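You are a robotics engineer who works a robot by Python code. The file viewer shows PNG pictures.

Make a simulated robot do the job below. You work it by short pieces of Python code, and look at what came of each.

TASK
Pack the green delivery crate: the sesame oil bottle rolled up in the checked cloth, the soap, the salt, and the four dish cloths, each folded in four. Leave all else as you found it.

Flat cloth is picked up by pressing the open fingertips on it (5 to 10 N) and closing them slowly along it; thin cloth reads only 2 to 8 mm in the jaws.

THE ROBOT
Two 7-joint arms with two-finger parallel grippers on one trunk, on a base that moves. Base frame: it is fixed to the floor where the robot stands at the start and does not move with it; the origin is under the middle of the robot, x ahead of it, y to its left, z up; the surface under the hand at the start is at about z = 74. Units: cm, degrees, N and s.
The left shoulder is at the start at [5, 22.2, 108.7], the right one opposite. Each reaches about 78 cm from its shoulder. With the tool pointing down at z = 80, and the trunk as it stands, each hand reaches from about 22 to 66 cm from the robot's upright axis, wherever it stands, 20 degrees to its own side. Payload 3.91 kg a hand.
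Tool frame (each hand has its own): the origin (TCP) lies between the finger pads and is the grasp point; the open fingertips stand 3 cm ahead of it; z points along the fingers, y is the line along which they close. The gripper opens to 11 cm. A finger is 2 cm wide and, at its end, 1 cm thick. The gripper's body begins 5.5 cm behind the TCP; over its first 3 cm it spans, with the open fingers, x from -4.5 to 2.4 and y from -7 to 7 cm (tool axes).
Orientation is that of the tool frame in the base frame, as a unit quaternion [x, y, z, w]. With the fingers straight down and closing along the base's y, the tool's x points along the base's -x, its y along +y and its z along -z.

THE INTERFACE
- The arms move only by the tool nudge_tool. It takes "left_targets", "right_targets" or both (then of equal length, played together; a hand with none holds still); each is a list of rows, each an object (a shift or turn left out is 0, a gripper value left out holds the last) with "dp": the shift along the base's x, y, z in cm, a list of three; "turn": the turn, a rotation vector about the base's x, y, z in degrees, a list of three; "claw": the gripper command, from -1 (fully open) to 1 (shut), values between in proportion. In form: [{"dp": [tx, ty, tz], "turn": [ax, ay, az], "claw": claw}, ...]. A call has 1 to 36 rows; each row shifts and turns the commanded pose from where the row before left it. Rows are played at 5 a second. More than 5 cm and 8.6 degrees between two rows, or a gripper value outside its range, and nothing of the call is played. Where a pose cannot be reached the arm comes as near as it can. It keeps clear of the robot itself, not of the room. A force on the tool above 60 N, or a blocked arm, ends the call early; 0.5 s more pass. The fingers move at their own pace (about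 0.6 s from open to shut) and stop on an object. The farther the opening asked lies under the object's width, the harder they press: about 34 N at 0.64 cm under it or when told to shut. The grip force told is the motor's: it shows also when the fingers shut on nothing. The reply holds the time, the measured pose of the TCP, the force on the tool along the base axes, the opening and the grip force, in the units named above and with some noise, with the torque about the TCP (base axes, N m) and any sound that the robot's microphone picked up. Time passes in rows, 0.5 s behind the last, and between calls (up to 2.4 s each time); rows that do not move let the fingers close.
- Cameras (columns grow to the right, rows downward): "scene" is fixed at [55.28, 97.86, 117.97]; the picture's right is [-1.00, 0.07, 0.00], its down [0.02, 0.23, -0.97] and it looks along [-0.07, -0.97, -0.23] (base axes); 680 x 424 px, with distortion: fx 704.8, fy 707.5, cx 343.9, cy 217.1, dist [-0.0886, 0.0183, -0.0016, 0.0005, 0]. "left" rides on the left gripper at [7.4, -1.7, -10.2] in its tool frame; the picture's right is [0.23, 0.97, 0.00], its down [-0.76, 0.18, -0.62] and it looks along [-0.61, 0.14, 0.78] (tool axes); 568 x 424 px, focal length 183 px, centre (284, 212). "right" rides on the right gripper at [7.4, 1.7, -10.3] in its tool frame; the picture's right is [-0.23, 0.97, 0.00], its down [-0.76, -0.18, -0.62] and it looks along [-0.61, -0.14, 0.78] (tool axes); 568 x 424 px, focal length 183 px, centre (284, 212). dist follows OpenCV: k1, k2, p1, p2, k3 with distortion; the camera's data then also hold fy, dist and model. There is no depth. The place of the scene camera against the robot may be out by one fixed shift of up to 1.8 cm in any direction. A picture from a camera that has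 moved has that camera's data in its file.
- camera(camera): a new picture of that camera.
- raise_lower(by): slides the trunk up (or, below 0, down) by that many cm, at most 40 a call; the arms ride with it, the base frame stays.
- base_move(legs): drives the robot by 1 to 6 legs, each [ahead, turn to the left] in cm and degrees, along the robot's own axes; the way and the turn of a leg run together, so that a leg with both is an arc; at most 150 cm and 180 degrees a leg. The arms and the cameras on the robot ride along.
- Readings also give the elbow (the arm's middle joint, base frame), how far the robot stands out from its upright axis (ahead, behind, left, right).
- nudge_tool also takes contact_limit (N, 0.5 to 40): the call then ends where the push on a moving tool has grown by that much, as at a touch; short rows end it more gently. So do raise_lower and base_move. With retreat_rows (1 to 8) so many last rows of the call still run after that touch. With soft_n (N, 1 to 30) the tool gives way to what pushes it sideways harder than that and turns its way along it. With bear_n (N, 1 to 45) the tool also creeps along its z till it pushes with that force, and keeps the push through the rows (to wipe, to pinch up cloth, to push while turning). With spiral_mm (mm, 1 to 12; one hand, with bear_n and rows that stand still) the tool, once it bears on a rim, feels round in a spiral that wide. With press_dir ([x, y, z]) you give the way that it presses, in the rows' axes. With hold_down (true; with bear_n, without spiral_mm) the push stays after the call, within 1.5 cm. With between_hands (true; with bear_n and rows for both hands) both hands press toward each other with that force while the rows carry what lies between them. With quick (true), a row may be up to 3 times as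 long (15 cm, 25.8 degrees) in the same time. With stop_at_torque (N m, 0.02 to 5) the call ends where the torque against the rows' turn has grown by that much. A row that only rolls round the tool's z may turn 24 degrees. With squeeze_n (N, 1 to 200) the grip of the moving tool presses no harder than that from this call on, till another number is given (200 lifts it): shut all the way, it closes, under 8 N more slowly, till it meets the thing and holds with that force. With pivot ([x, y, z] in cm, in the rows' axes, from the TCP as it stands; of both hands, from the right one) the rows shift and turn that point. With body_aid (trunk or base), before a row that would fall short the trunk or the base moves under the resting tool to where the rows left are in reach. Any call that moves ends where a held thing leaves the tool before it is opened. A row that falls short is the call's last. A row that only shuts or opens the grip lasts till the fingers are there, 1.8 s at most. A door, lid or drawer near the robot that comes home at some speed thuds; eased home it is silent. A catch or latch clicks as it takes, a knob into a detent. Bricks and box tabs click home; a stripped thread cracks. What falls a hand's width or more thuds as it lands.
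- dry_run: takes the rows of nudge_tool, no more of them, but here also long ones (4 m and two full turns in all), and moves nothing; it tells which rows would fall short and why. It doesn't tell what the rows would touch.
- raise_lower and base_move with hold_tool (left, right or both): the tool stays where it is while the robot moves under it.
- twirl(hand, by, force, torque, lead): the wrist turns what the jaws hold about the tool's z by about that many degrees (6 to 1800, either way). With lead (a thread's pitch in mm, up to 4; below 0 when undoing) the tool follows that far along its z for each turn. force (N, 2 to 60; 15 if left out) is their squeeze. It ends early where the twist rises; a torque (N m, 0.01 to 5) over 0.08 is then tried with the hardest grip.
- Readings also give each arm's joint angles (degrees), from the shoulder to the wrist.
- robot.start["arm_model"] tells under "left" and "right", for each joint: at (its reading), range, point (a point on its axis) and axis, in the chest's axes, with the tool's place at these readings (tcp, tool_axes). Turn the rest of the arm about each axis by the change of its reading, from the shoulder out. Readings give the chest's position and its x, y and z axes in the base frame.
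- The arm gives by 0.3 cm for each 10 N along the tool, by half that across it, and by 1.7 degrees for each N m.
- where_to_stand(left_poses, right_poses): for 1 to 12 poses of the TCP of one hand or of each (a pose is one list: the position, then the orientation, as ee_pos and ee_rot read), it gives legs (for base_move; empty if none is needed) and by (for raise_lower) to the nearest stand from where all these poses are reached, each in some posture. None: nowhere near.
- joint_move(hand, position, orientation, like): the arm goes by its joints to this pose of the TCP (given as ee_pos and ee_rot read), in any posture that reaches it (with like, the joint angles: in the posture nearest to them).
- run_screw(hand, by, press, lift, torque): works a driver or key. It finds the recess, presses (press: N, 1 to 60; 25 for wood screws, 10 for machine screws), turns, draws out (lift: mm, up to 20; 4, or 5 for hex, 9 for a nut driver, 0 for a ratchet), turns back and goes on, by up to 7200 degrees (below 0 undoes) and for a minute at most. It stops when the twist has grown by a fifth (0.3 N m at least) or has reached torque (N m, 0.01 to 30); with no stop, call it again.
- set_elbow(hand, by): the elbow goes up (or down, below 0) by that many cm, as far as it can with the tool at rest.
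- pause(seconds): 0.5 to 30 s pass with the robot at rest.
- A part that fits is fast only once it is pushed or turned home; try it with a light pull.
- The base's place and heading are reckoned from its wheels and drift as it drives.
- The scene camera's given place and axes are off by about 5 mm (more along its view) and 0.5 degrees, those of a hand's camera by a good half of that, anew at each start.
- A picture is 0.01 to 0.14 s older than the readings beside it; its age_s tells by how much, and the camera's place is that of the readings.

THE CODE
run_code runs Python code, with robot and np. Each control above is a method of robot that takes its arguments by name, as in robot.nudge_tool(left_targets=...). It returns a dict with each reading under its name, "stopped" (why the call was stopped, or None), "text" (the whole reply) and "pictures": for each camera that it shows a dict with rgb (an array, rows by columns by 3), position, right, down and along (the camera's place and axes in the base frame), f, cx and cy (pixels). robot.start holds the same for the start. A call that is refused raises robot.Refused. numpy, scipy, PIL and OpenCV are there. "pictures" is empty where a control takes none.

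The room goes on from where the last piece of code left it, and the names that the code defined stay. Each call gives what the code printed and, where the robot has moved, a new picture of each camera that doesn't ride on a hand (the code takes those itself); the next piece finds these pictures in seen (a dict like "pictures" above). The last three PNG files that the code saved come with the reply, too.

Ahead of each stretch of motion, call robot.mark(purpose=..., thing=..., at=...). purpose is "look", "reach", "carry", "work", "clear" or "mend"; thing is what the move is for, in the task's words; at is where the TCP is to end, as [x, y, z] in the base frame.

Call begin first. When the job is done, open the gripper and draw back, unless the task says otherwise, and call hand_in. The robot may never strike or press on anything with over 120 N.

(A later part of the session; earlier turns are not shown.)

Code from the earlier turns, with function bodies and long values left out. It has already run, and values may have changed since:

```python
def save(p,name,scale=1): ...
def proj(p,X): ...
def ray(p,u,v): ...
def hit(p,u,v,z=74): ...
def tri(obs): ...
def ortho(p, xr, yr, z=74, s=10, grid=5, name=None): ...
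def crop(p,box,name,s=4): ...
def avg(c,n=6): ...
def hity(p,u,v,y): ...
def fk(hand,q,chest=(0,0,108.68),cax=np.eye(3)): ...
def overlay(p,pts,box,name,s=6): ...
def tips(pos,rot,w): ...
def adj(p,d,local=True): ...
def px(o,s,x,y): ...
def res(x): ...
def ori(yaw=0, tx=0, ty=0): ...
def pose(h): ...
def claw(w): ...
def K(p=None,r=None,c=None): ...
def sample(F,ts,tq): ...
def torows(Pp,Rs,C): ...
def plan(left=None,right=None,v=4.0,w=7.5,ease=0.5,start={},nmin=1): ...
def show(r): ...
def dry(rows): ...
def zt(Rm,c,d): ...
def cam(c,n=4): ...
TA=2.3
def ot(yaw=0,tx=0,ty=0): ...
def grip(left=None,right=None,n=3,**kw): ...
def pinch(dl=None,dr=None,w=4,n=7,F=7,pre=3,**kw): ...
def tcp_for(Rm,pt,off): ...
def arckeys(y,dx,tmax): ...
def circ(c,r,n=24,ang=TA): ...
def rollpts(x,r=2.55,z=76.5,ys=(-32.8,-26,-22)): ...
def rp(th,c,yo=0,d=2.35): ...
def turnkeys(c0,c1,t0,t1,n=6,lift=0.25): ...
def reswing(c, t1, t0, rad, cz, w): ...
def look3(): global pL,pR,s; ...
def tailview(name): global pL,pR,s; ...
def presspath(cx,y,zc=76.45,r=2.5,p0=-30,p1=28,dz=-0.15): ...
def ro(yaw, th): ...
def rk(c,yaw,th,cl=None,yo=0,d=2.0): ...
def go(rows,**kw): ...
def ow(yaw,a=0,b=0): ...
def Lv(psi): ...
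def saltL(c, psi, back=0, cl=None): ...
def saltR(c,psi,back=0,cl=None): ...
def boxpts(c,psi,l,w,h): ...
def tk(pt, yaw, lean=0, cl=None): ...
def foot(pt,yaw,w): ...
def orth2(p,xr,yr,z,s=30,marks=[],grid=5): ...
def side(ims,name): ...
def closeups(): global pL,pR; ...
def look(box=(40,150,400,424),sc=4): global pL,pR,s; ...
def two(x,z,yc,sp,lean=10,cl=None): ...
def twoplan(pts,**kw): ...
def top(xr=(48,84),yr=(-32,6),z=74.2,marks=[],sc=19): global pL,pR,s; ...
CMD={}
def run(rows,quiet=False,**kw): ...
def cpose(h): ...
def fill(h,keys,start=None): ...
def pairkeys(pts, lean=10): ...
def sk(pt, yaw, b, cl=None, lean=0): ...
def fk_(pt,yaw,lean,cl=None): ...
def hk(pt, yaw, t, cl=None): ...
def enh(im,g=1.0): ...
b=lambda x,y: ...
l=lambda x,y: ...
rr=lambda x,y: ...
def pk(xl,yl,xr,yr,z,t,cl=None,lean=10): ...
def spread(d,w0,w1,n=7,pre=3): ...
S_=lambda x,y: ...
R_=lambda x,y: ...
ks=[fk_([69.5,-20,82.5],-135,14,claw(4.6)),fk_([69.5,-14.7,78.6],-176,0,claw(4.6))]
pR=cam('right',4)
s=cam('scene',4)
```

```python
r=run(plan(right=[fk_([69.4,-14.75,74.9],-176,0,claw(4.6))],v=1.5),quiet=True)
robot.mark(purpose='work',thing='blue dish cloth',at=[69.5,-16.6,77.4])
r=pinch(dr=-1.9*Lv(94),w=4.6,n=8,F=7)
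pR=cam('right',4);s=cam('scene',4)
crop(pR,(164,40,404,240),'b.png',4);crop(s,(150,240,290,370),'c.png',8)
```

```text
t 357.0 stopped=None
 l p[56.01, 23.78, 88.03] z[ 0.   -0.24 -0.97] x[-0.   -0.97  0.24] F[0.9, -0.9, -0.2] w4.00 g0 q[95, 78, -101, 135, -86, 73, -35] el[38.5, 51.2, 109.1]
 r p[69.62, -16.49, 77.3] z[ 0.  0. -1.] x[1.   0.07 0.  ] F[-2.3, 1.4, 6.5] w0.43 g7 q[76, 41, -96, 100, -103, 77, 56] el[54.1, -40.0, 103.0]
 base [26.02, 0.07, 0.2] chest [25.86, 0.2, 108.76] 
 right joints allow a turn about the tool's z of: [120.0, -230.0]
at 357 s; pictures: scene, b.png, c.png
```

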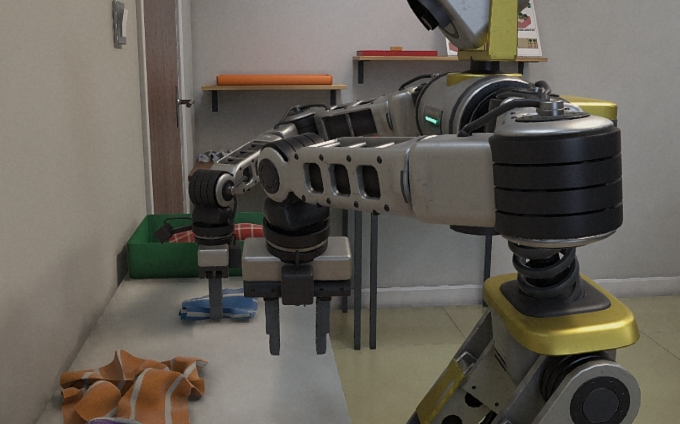

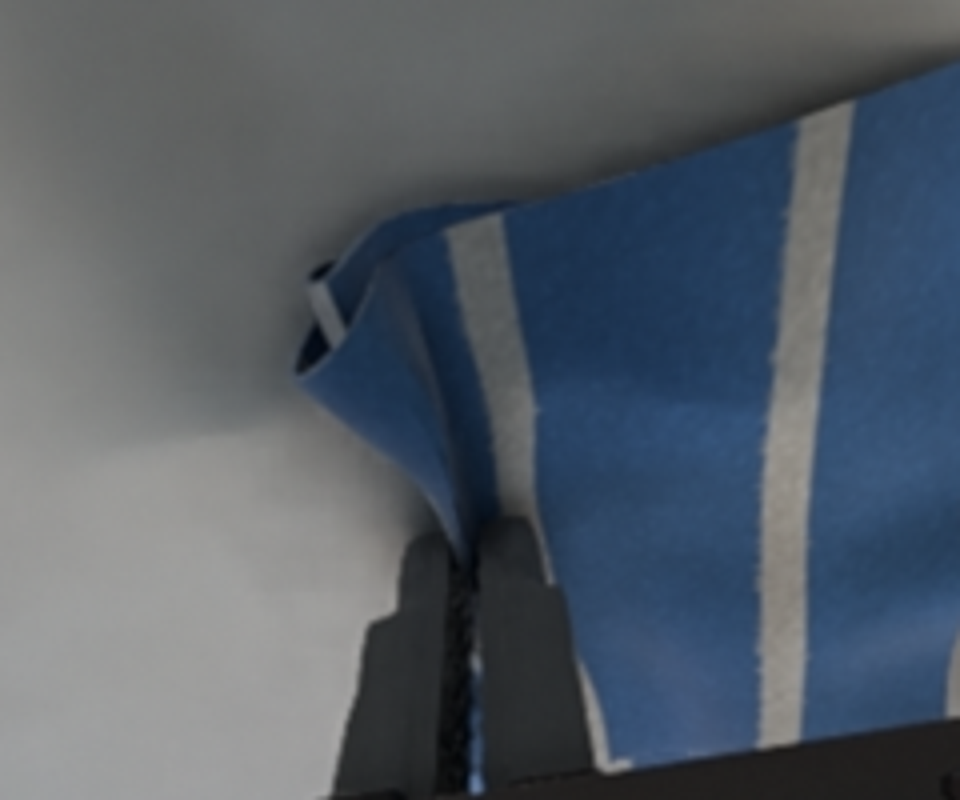

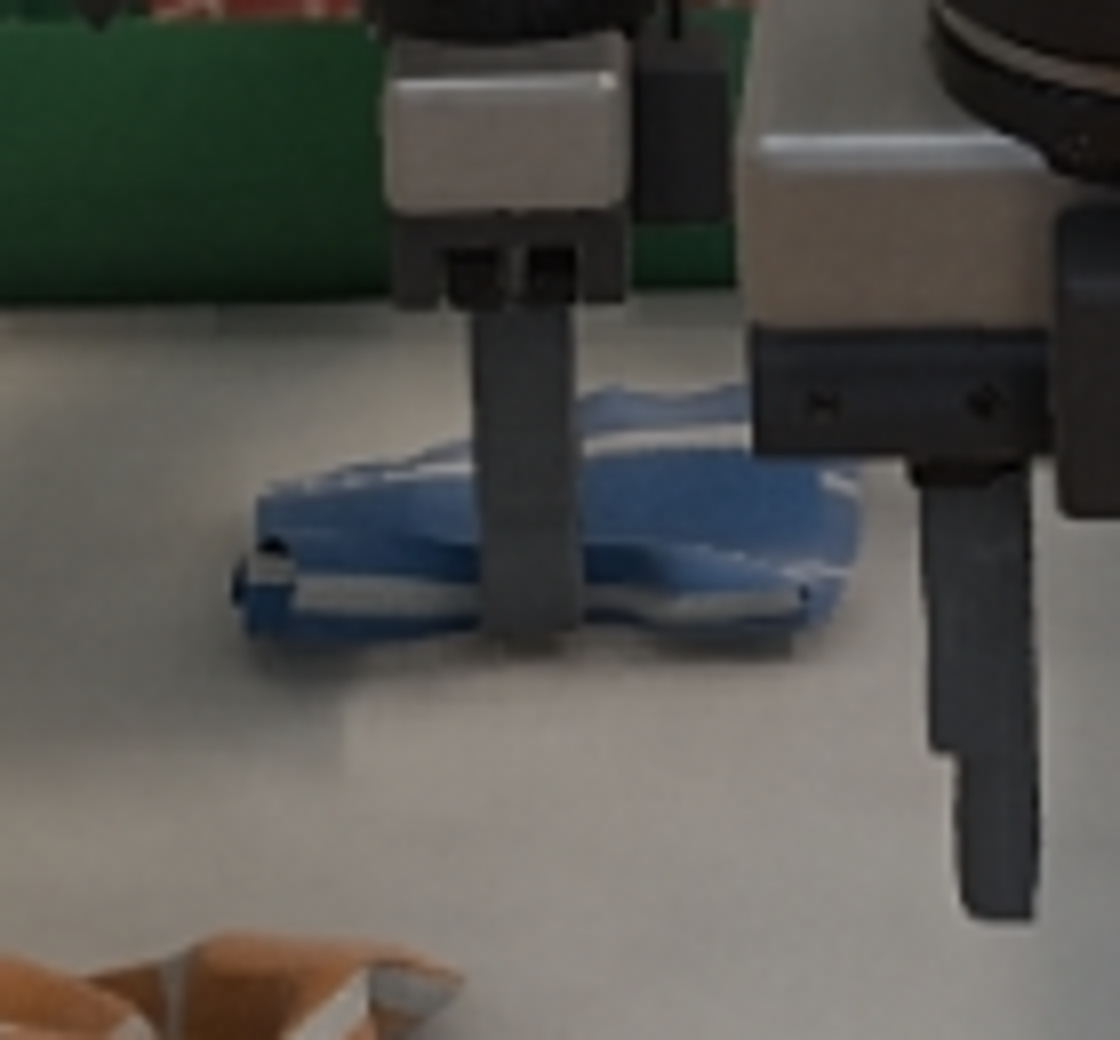

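```python
p,o=pose('right'); CMD['right']=(p-[0,0,0.2],o)
robot.mark(purpose='carry',thing='blue dish cloth',at=[73,-35,96.5])
ks=[hk([69.6,-17.3,77.5],-176,3,1),hk([69.8,-20,83],-170,10,1),hk([70.5,-23,89],-145,14,1),hk([72,-29,93],-115,16,1),hk([73.5,-35,94],-95,18,1)]
r=go(plan(right=ks,v=[1.3,2.2,2.8,2.8,2.5],w=7))
pR=cam('right',4);s=cam('scene',8)
crop(pR,(164,20,404,240),'b.png',4);crop(s,(140,140,260,290),'c.png',7)
```

```text
18 rows: every row is in reach
t 361.1 stopped=None
 l p[56.03, 23.76, 88.04] z[ 0.   -0.24 -0.97] x[-0.   -0.97  0.24] F[0.8, -1.0, -0.6] w4.00 g0 q[95, 78, -101, 135, -86, 73, -35] el[38.5, 51.2, 109.2]
 r p[72.54, -35.1, 96.73] z[ 0.32 -0.03 -0.95] x[ 0.09  1.   -0.  ] F[-0.4, -0.4, -0.6] w0.36 g4 q[98, 72, -88, 107, -97, 84, -49] el[42.3, -49.6, 110.5]
 base [26.02, 0.07, 0.2] chest [25.89, 0.17, 108.82] 
 right joints allow a turn about the tool's z of: [220.0, -120.0]
at 362 s; pictures: scene, b.png, c.png
```

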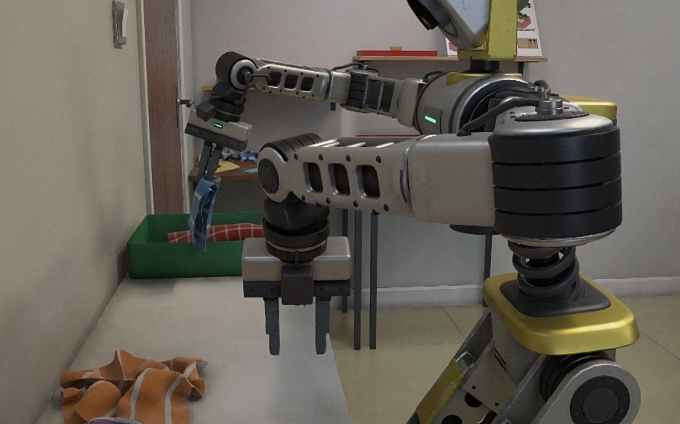

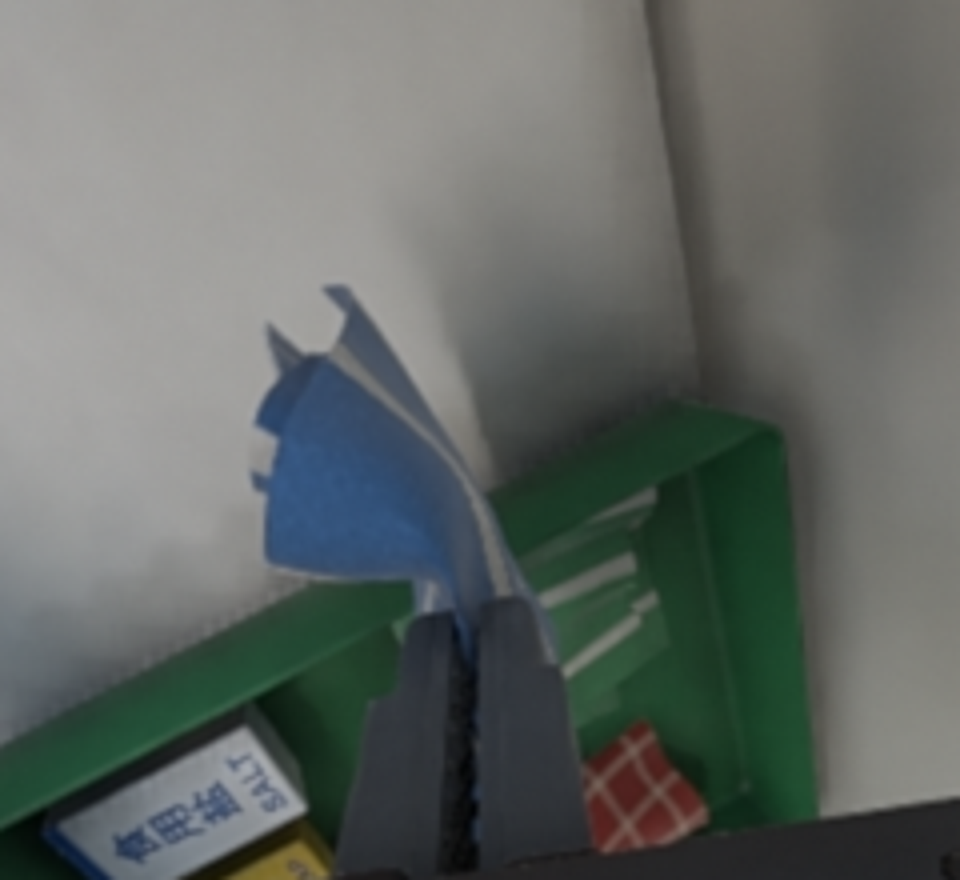

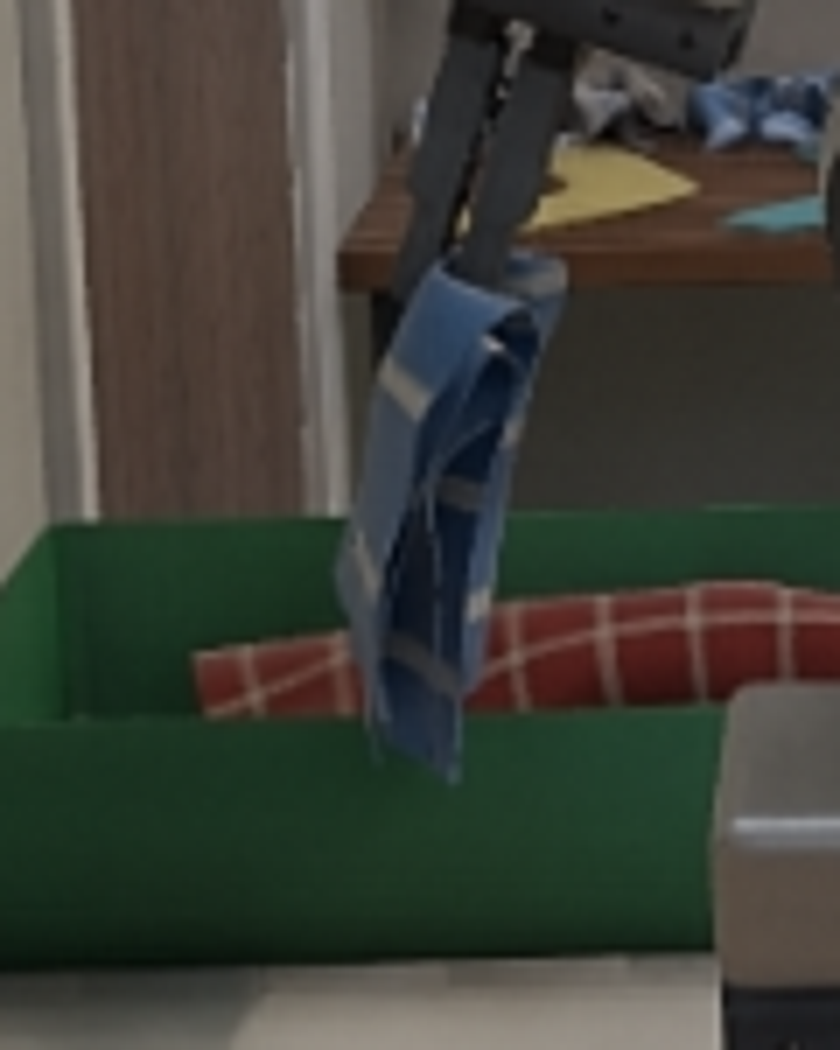

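```python
Y=-90+TA
robot.mark(purpose='carry',thing='blue dish cloth',at=[68,-48,79.6])
ks=[hk([75,-42,94.3],-91,20,1),hk([77,-47.6,92.5],Y,22,1),hk([78.6,-47.7,87.8],Y,27,1),hk([77.8,-47.7,85.7],Y,29,1),hk([75.4,-47.8,83.2],Y,30,1),hk([72.6,-47.9,80.3],Y,28,1),hk([70.3,-48,77.8],Y,25,1),hk([69.4,-48,76.8],Y,22,1)]
r=go(plan(right=ks,v=[2.5,2.5,2,1.5,1.5,1.5,1.4,1.0]))
s=cam('scene'); pR=cam('right')
crop(s,(110,150,290,290),'c.png',6); crop(pR,(120,30,520,260),'b.png',3)
```

```text
19 rows: every row is in reach
t 365.8 stopped=None
 l p[56.04, 23.77, 88.03] z[ 0.   -0.24 -0.97] x[-0.   -0.97  0.24] F[0.8, -0.9, -0.5] w4.00 g0 q[95, 78, -101, 135, -86, 73, -35] el[38.5, 51.2, 109.2]
 r p[68.3, -47.95, 79.47] z[ 0.37  0.01 -0.93] x[-0.04  1.   -0.  ] F[-0.2, -1.0, 0.7] w0.36 g4 q[73, 87, -95, 98, -99, 48, -78] el[34.6, -51.6, 107.6]
 base [26.02, 0.07, 0.2] chest [25.91, 0.18, 108.82] 
 right joints allow a turn about the tool's z of: [250.0, -90.0]
at 366 s; pictures: scene, c.png, b.png
```

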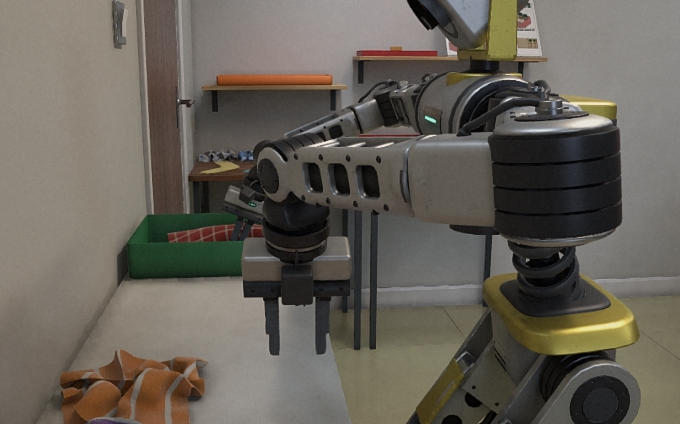

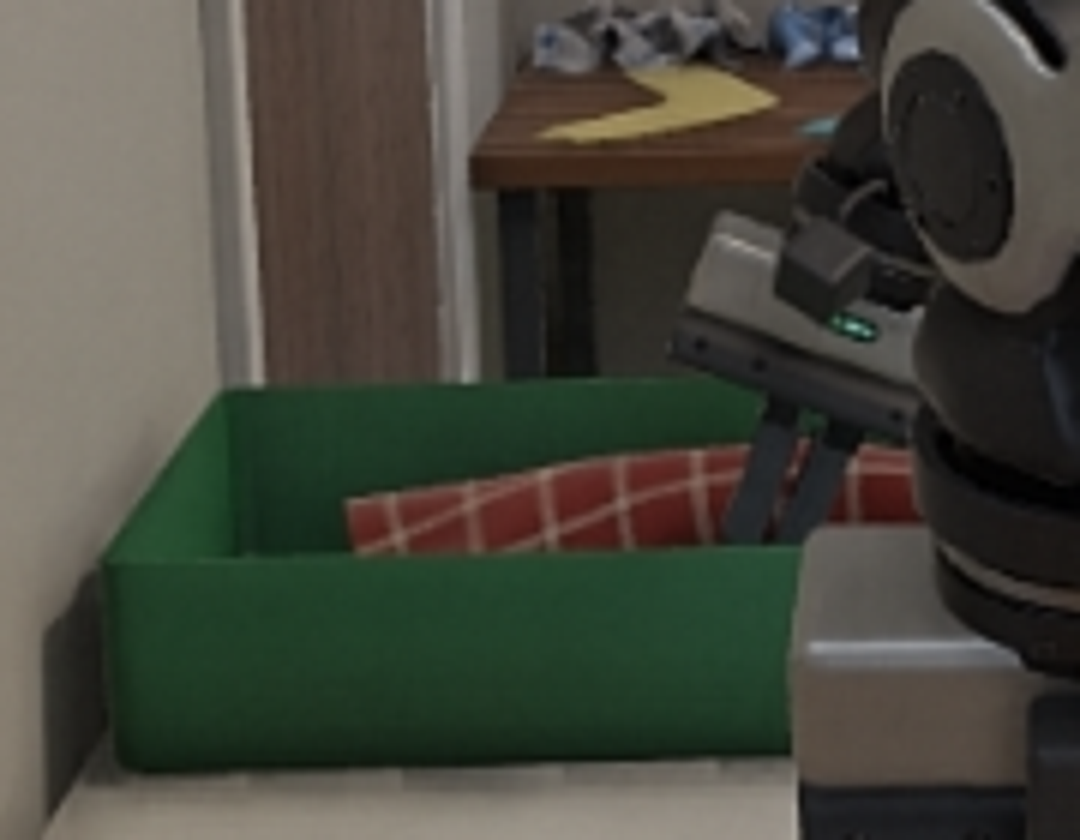

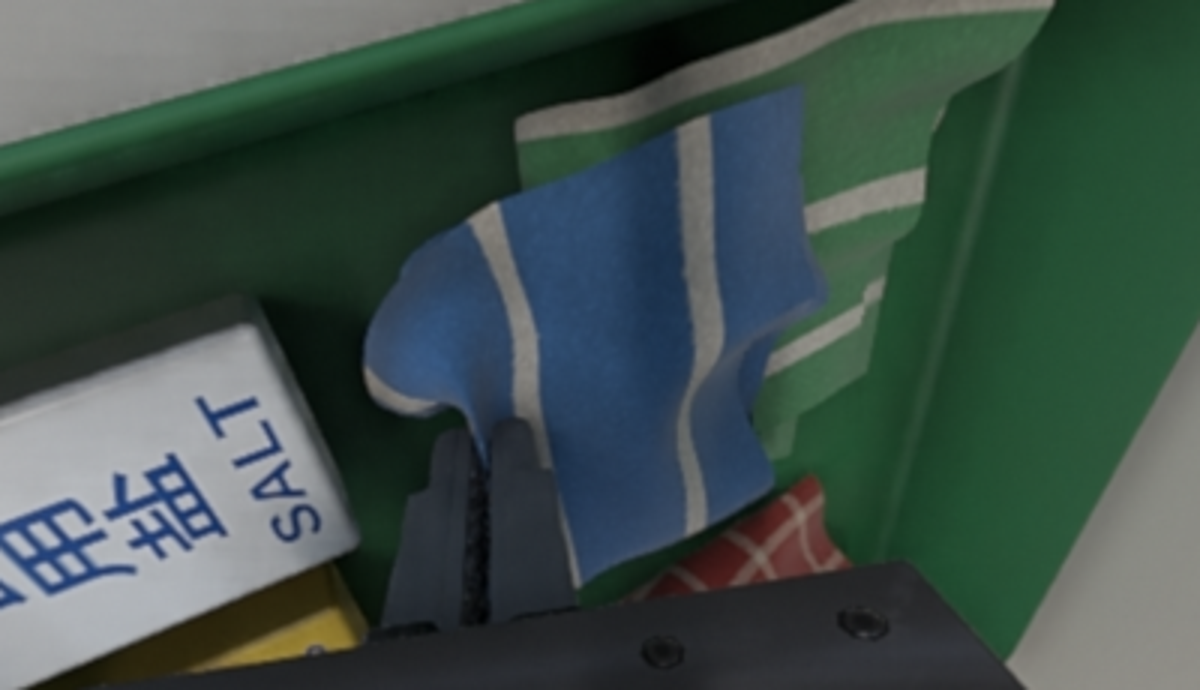

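```python
robot.mark(purpose='clear',thing='blue dish cloth',at=[71,-44,91])
ks=[hk([68.9,-48,76.8],Y,18,claw(1.8)),hk([68.2,-48,77.5],Y,10,claw(1.8)),hk([67.8,-48,79.8],Y,7,claw(1.8)),hk([69.5,-46.5,84.5],Y,6,claw(2.5)),hk([72,-44,88],Y,5,claw(3.5))]
r=go(plan(right=ks,v=[0.4,0.8,1.5,2.5,3],w=6))
s=cam('scene'); pR=cam('right',8)
enh(crop(pR,(180,60,420,260),'b.png',5)).save('b.png')
orth2(pR,(62,92),(-62,-36),75.7,28).save('a.png')
```

```text
9 rows: every row is in reach
t 368.2 stopped=None
 l p[56.04, 23.76, 88.04] z[ 0.   -0.24 -0.97] x[-0.   -0.97  0.24] F[0.7, -0.6, -0.1] w4.00 g0 q[92, 78, -98, 135, -86, 73, -35] el[38.5, 51.2, 109.1]
 r p[71.69, -44.04, 91.08] z[ 0.09  0.01 -1.  ] x[-0.04  1.    0.01] F[-1.4, -1.7, -0.5] w3.46 g0 q[90, 73, -89, 88, -91, 86, -77] el[41.6, -49.9, 109.2]
 base [26.02, 0.07, 0.2] chest [25.9, 0.17, 109.06] 
 right joints allow a turn about the tool's z of: [240.0, -90.0]
at 368 s; pictures: scene, b.png, a.png
```

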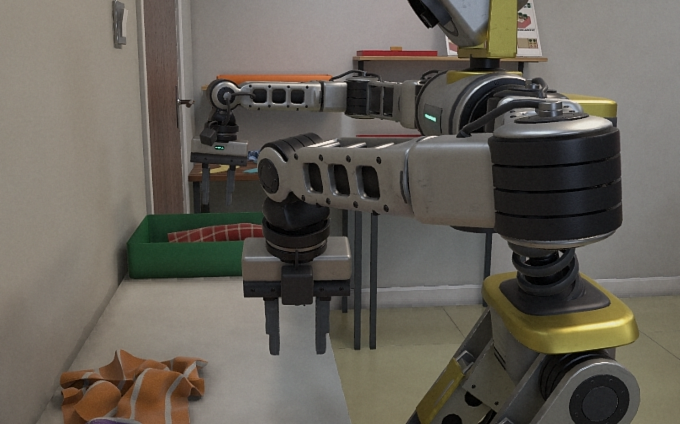

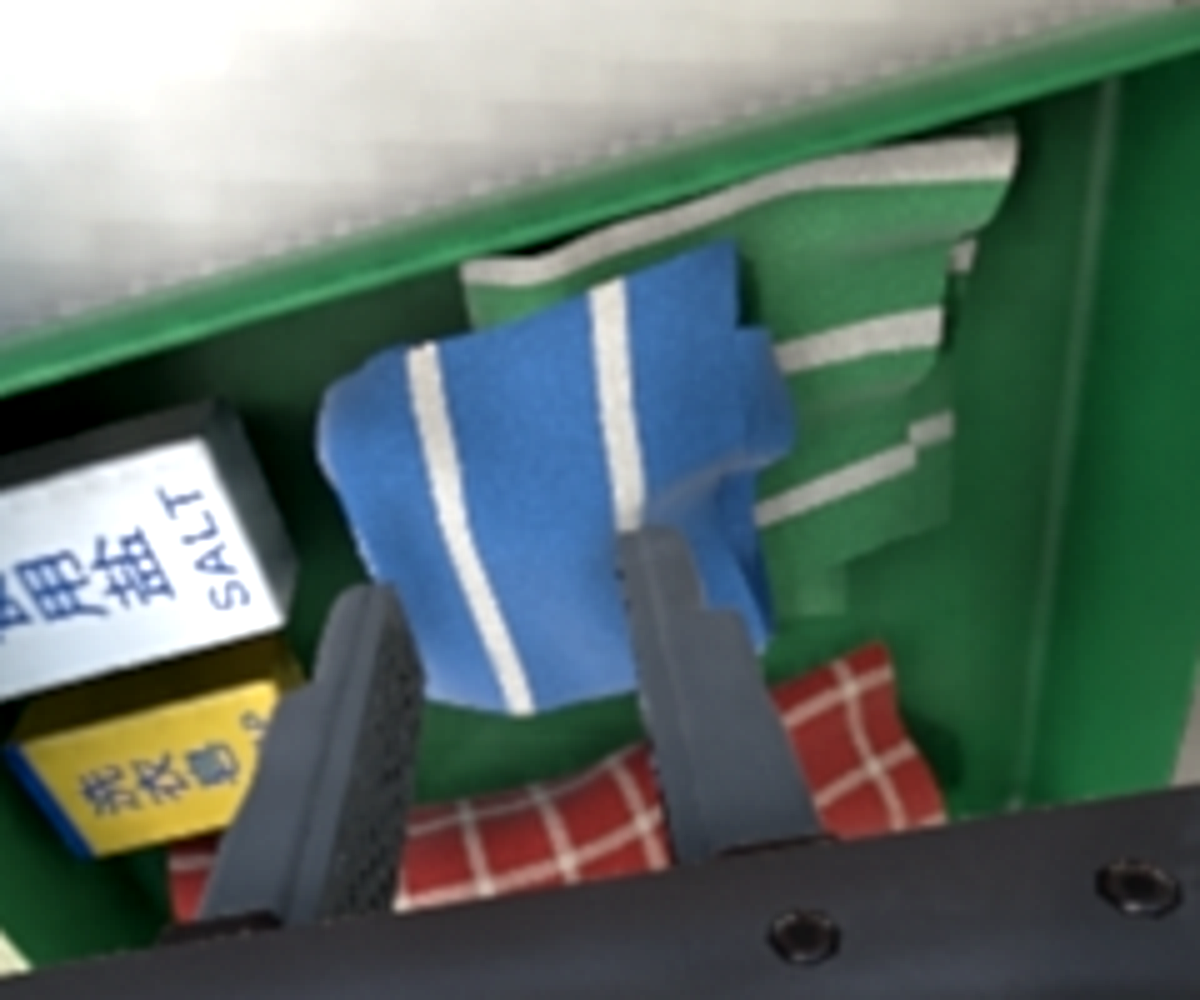

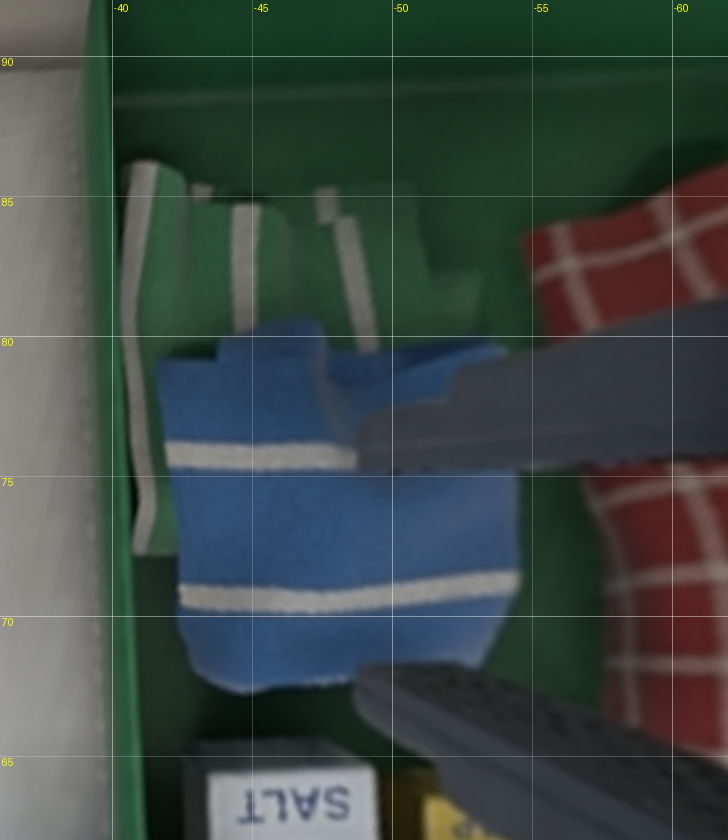

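```python
cR1=pR
pL=cam('left',8); s=cam('scene',8)
orth2(pL,(62,90),(8,42),74.2,28).save('a.png')
crop(s,(40,330,230,424),'c.png',6)
kl=[tk([60,21.5,85],90,14,claw(3.9)),tk([67,20,83.5],90,14,claw(3.9)),tk([71.5,19.2,80],90,13,claw(3.9))]
kr=[tk([71,-25,88],-89,7,claw(3.5)),tk([70.5,-4,85],-90,11,claw(3.5)),tk([70,4.5,81],-90,14,claw(3.5))]
rows=plan(left=kl,right=kr,v=[4.5,4.5,3]); d=dry(rows)
```

```text
13 rows: every row is in reach
at 368 s; pictures: scene, a.png, c.png
```

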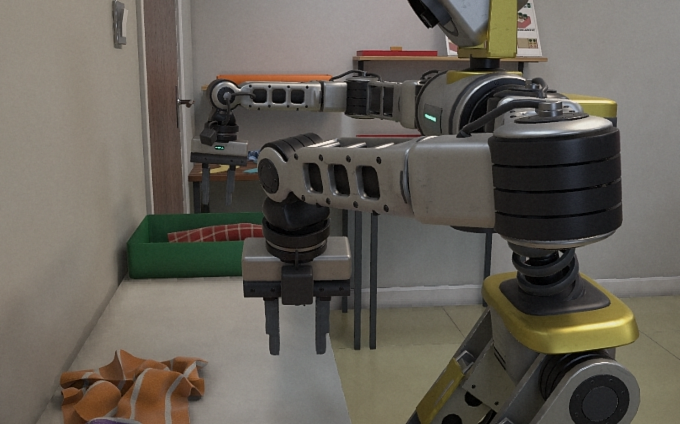

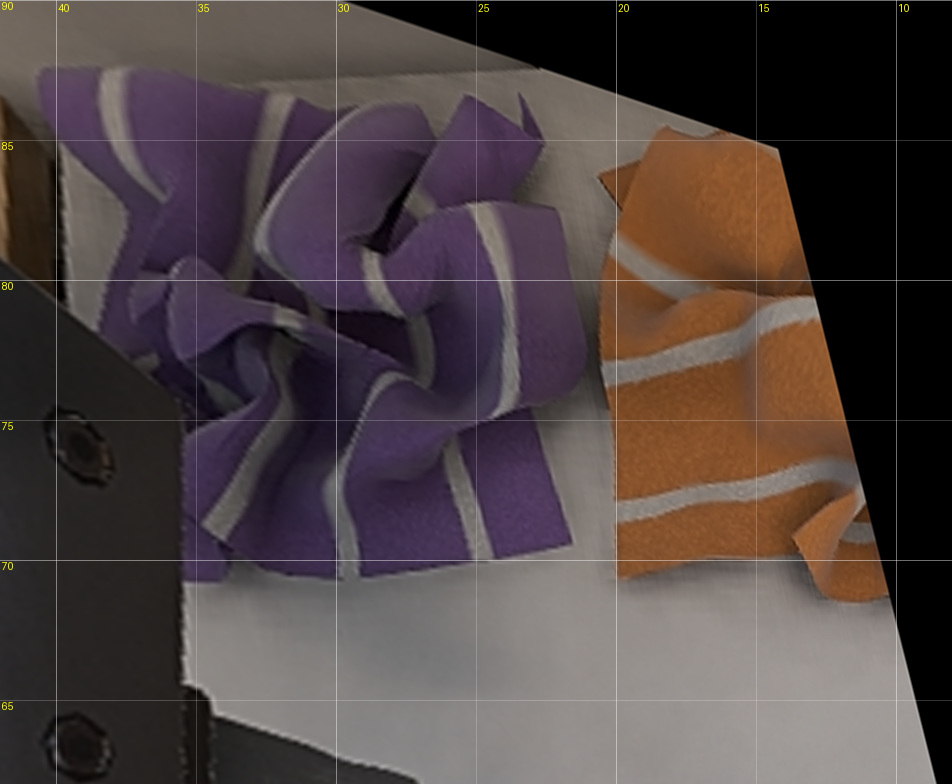

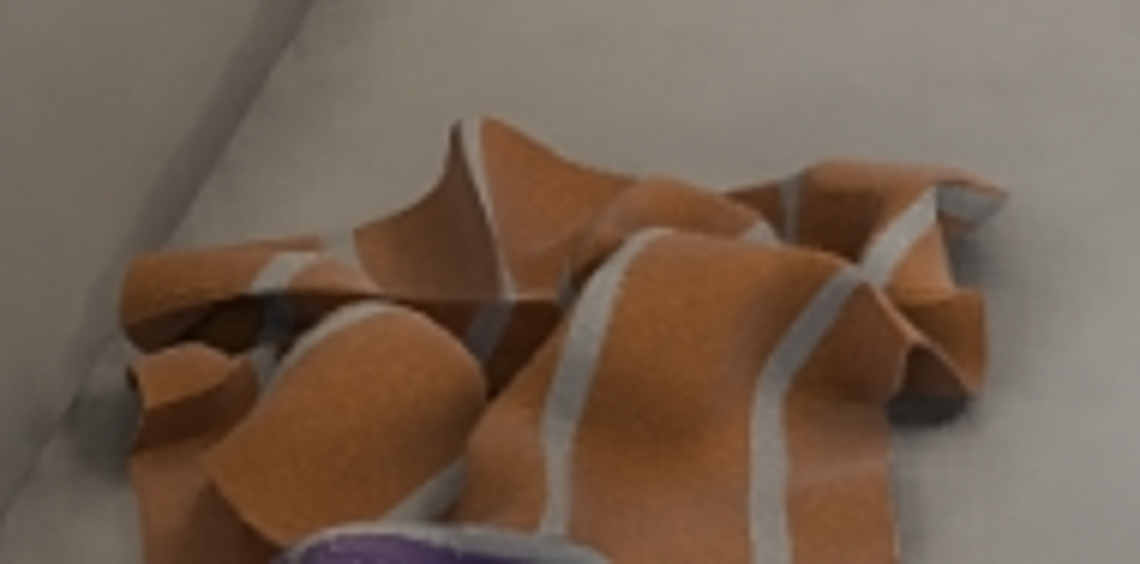

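```python
robot.mark(purpose='reach',thing='orange dish cloth',at=[70.5,12,80])
kl=[tk([60,21.5,85],90,14,claw(3.9)),tk([67,20,83.5],90,14,claw(3.9)),tk([71.5,19.4,80],90,13,claw(3.9))]
kr=[tk([70.5,-25,88],-89,7,claw(3.5)),tk([68.5,-6,85],-90,11,claw(3.5)),tk([67.5,2,81],-90,14,claw(3.5))]
r=go(plan(left=kl,right=kr,v=[4.5,4.5,3]))
pR=cam('right',8);pL=cam('left',8); oR1,oL1=pR,pL
side([orth2(pL,(62,84),(-2,24),74.2,27),orth2(pR,(62,84),(-2,24),74.2,27)],'a.png')
enh(crop(pR,(220,20,440,200),'b.png',6)).save('b.png')
save(pL,'c.png',2)
```

```text
13 rows: every row is in reach
t 371.2 stopped=None
 l p[71.51, 20.1, 83.11] z[-0.   -0.23 -0.97] x[-0.   -0.97  0.23] F[0.6, -2.2, -0.5] w4.00 g0 q[88, 50, -101, 98, -83, 68, -45] el[51.3, 44.1, 107.8]
 r p[67.43, 1.21, 84.1] z[-0.    0.23 -0.97] x[-0.    0.97  0.23] F[-1.4, -0.6, -0.7] w3.46 g0 q[84, 21, -94, 98, -93, 71, -13] el[59.3, -30.8, 105.6]
 base [26.02, 0.07, 0.2] chest [25.9, 0.17, 108.71] 
 left joints allow a turn about the tool's z of: [120.0, -230.0] | right joints allow a turn about the tool's z of: [180.0, -150.0]
at 371 s; pictures: scene, a.png, b.png, c.png
```

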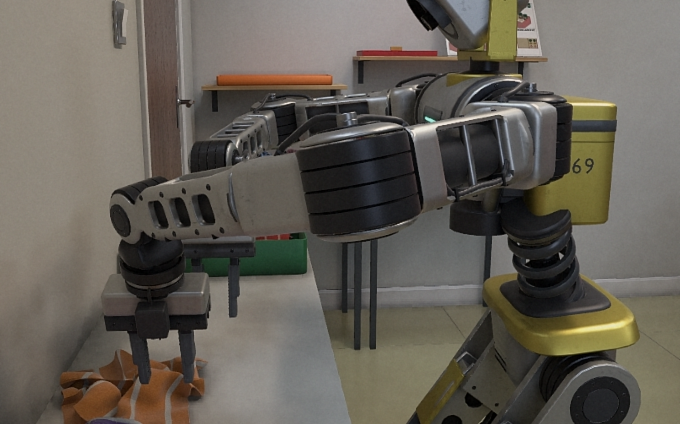

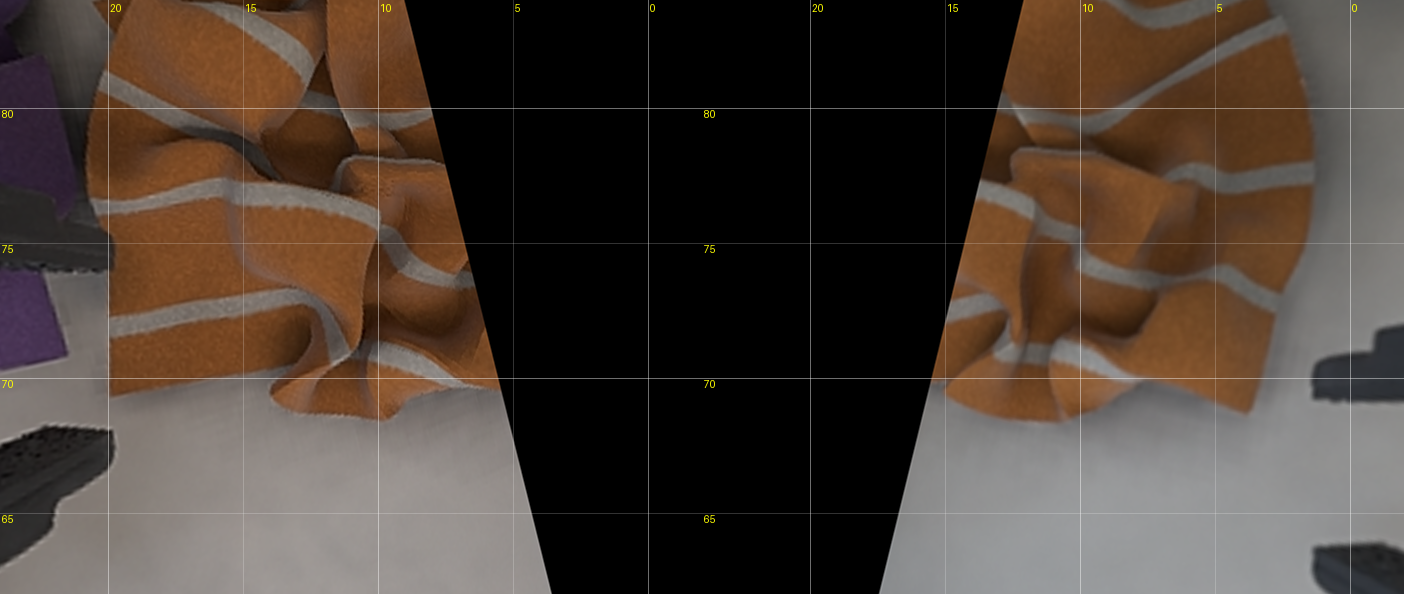

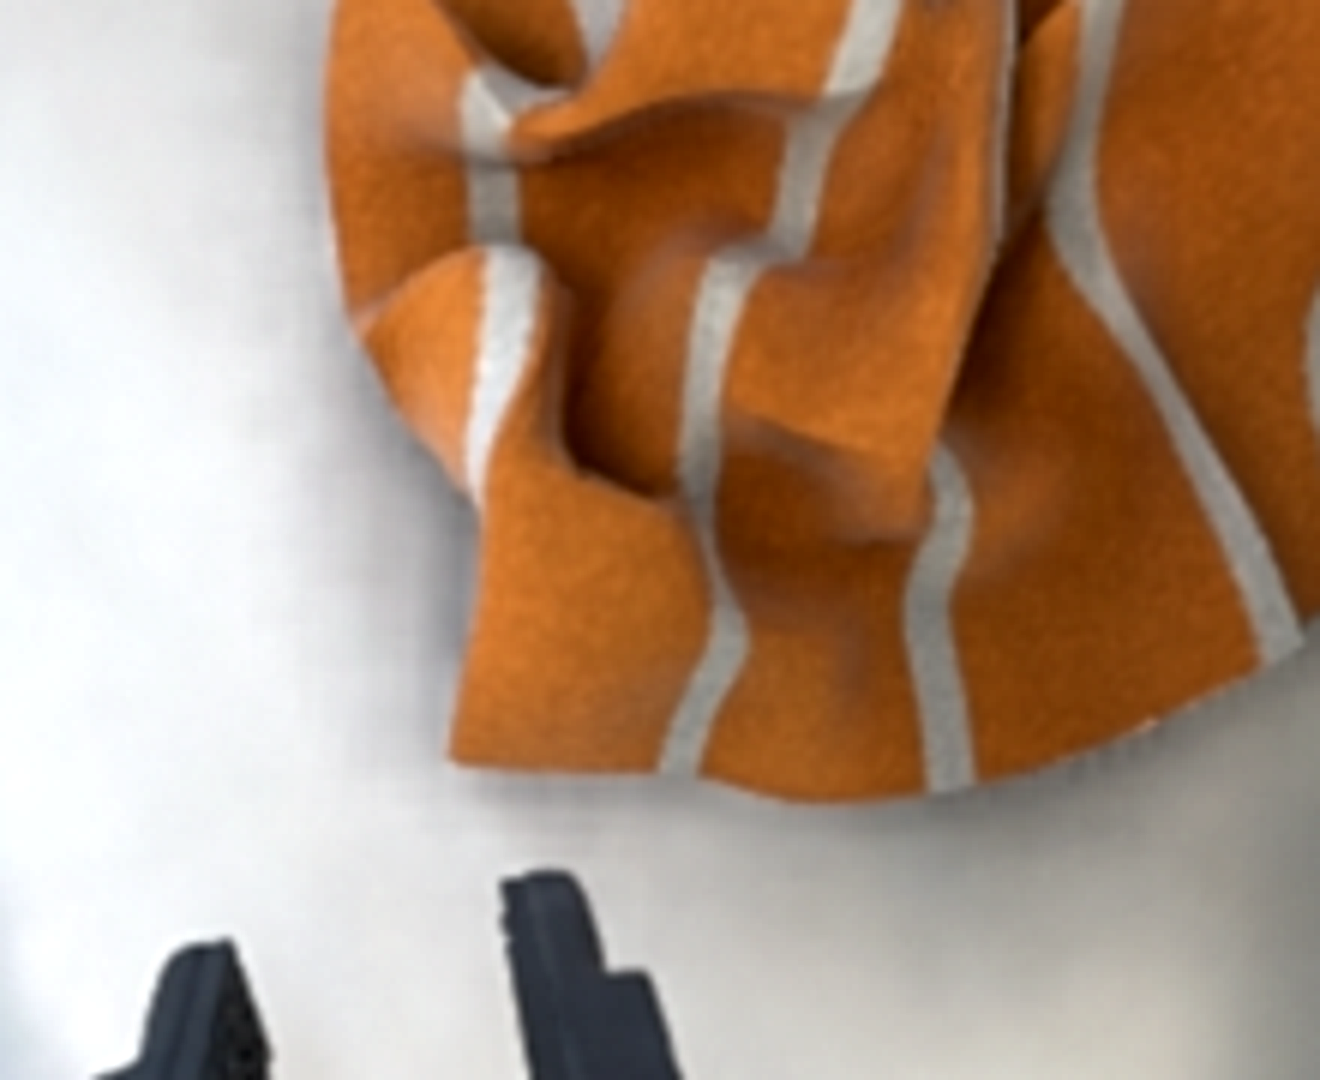

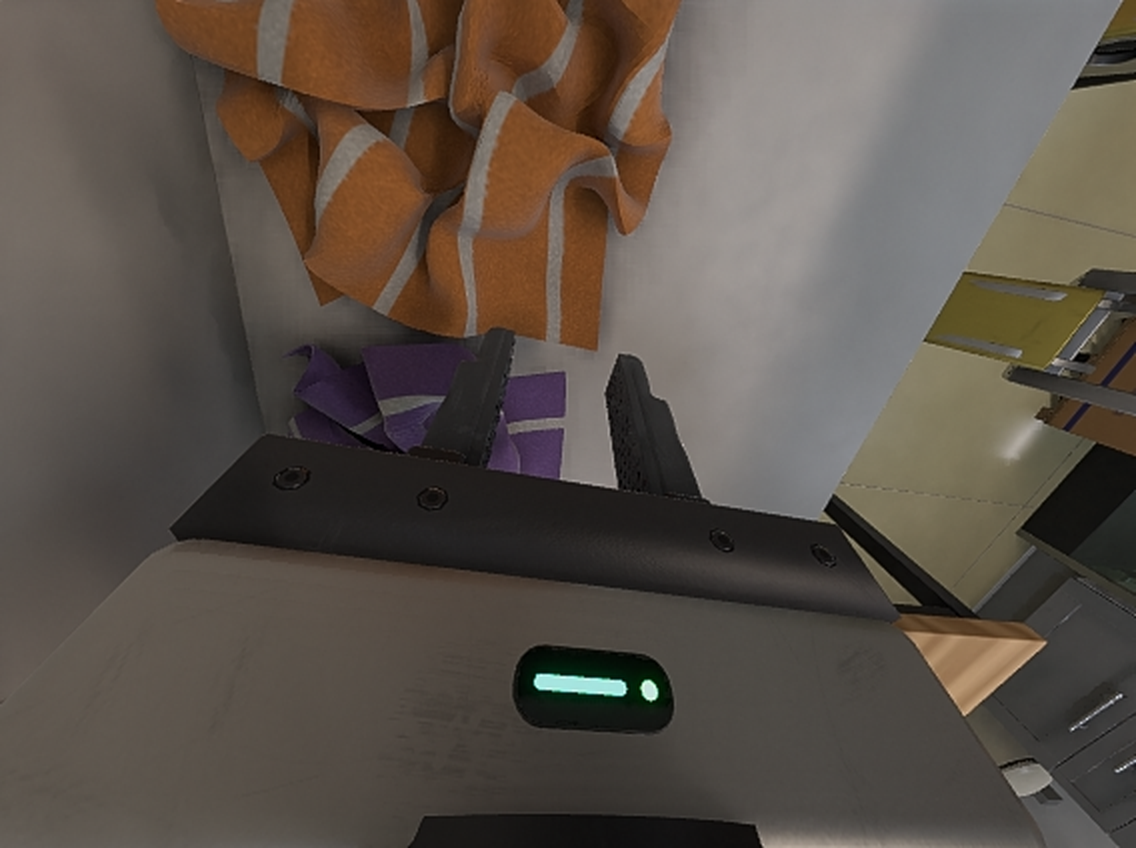

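```python
print(tri([(s,208,362),(pR,)+px((220,20),6,450,763)]))
kl=[tk([72.2,19.25,77],92,11,claw(4.2)),tk([72.2,19.25,74.6],92,10,claw(4.2))]
kr=[tk([69.8,4.2,78.3],-103,17,claw(3.6)),tk([70.05,4.35,74.7],-105,18,claw(3.6))]
r=go(plan(left=kl,right=kr,v=[2,1.3]))
pR=cam('right');pL=cam('left')
mk=foot([72.2,19.25,74],92,4.2)+foot([70.05,4.35,74],-105,3.6)
side([orth2(pL,(64,80),(10,24),74.2,40,mk),orth2(pR,(64,80),(-2,12),74.2,40,mk)],'a.png')
side([crop(pL,(184,40,384,240),'x.png',4),crop(pR,(184,40,384,240),'x.png',4)],'b.png')
```

```text
(array([68.62071843,  3.82179418, 75.19361617]), [array([-0.6,  0. ]), array([-0.8,  0.3])])
6 rows: every row is in reach
t 372.8 stopped=None
 l p[72.15, 19.77, 77.75] z[ 0.01 -0.17 -0.99] x[ 0.03 -0.99  0.17] F[0.1, -0.7, -1.0] w4.32 g0 q[84, 46, -104, 94, -90, 64, -41] el[52.71, 42.4, 105.7]
 r p[69.92, 3.41, 77.88] z[ 0.08  0.3  -0.95] x[0.25 0.92 0.32] F[-0.5, 0.0, -0.1] w3.46 g0 q[76, 18, -97, 90, -103, 61, 0] el[59.1, -29.1, 101.7]
 base [26.02, 0.07, 0.2] chest [25.9, 0.17, 108.71] 
 left joints allow a turn about the tool's z of: [130.0, -210.0] | right joints allow a turn about the tool's z of: [210.0, -170.0]
at 373 s; pictures: scene, a.png, x.png, b.png
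```

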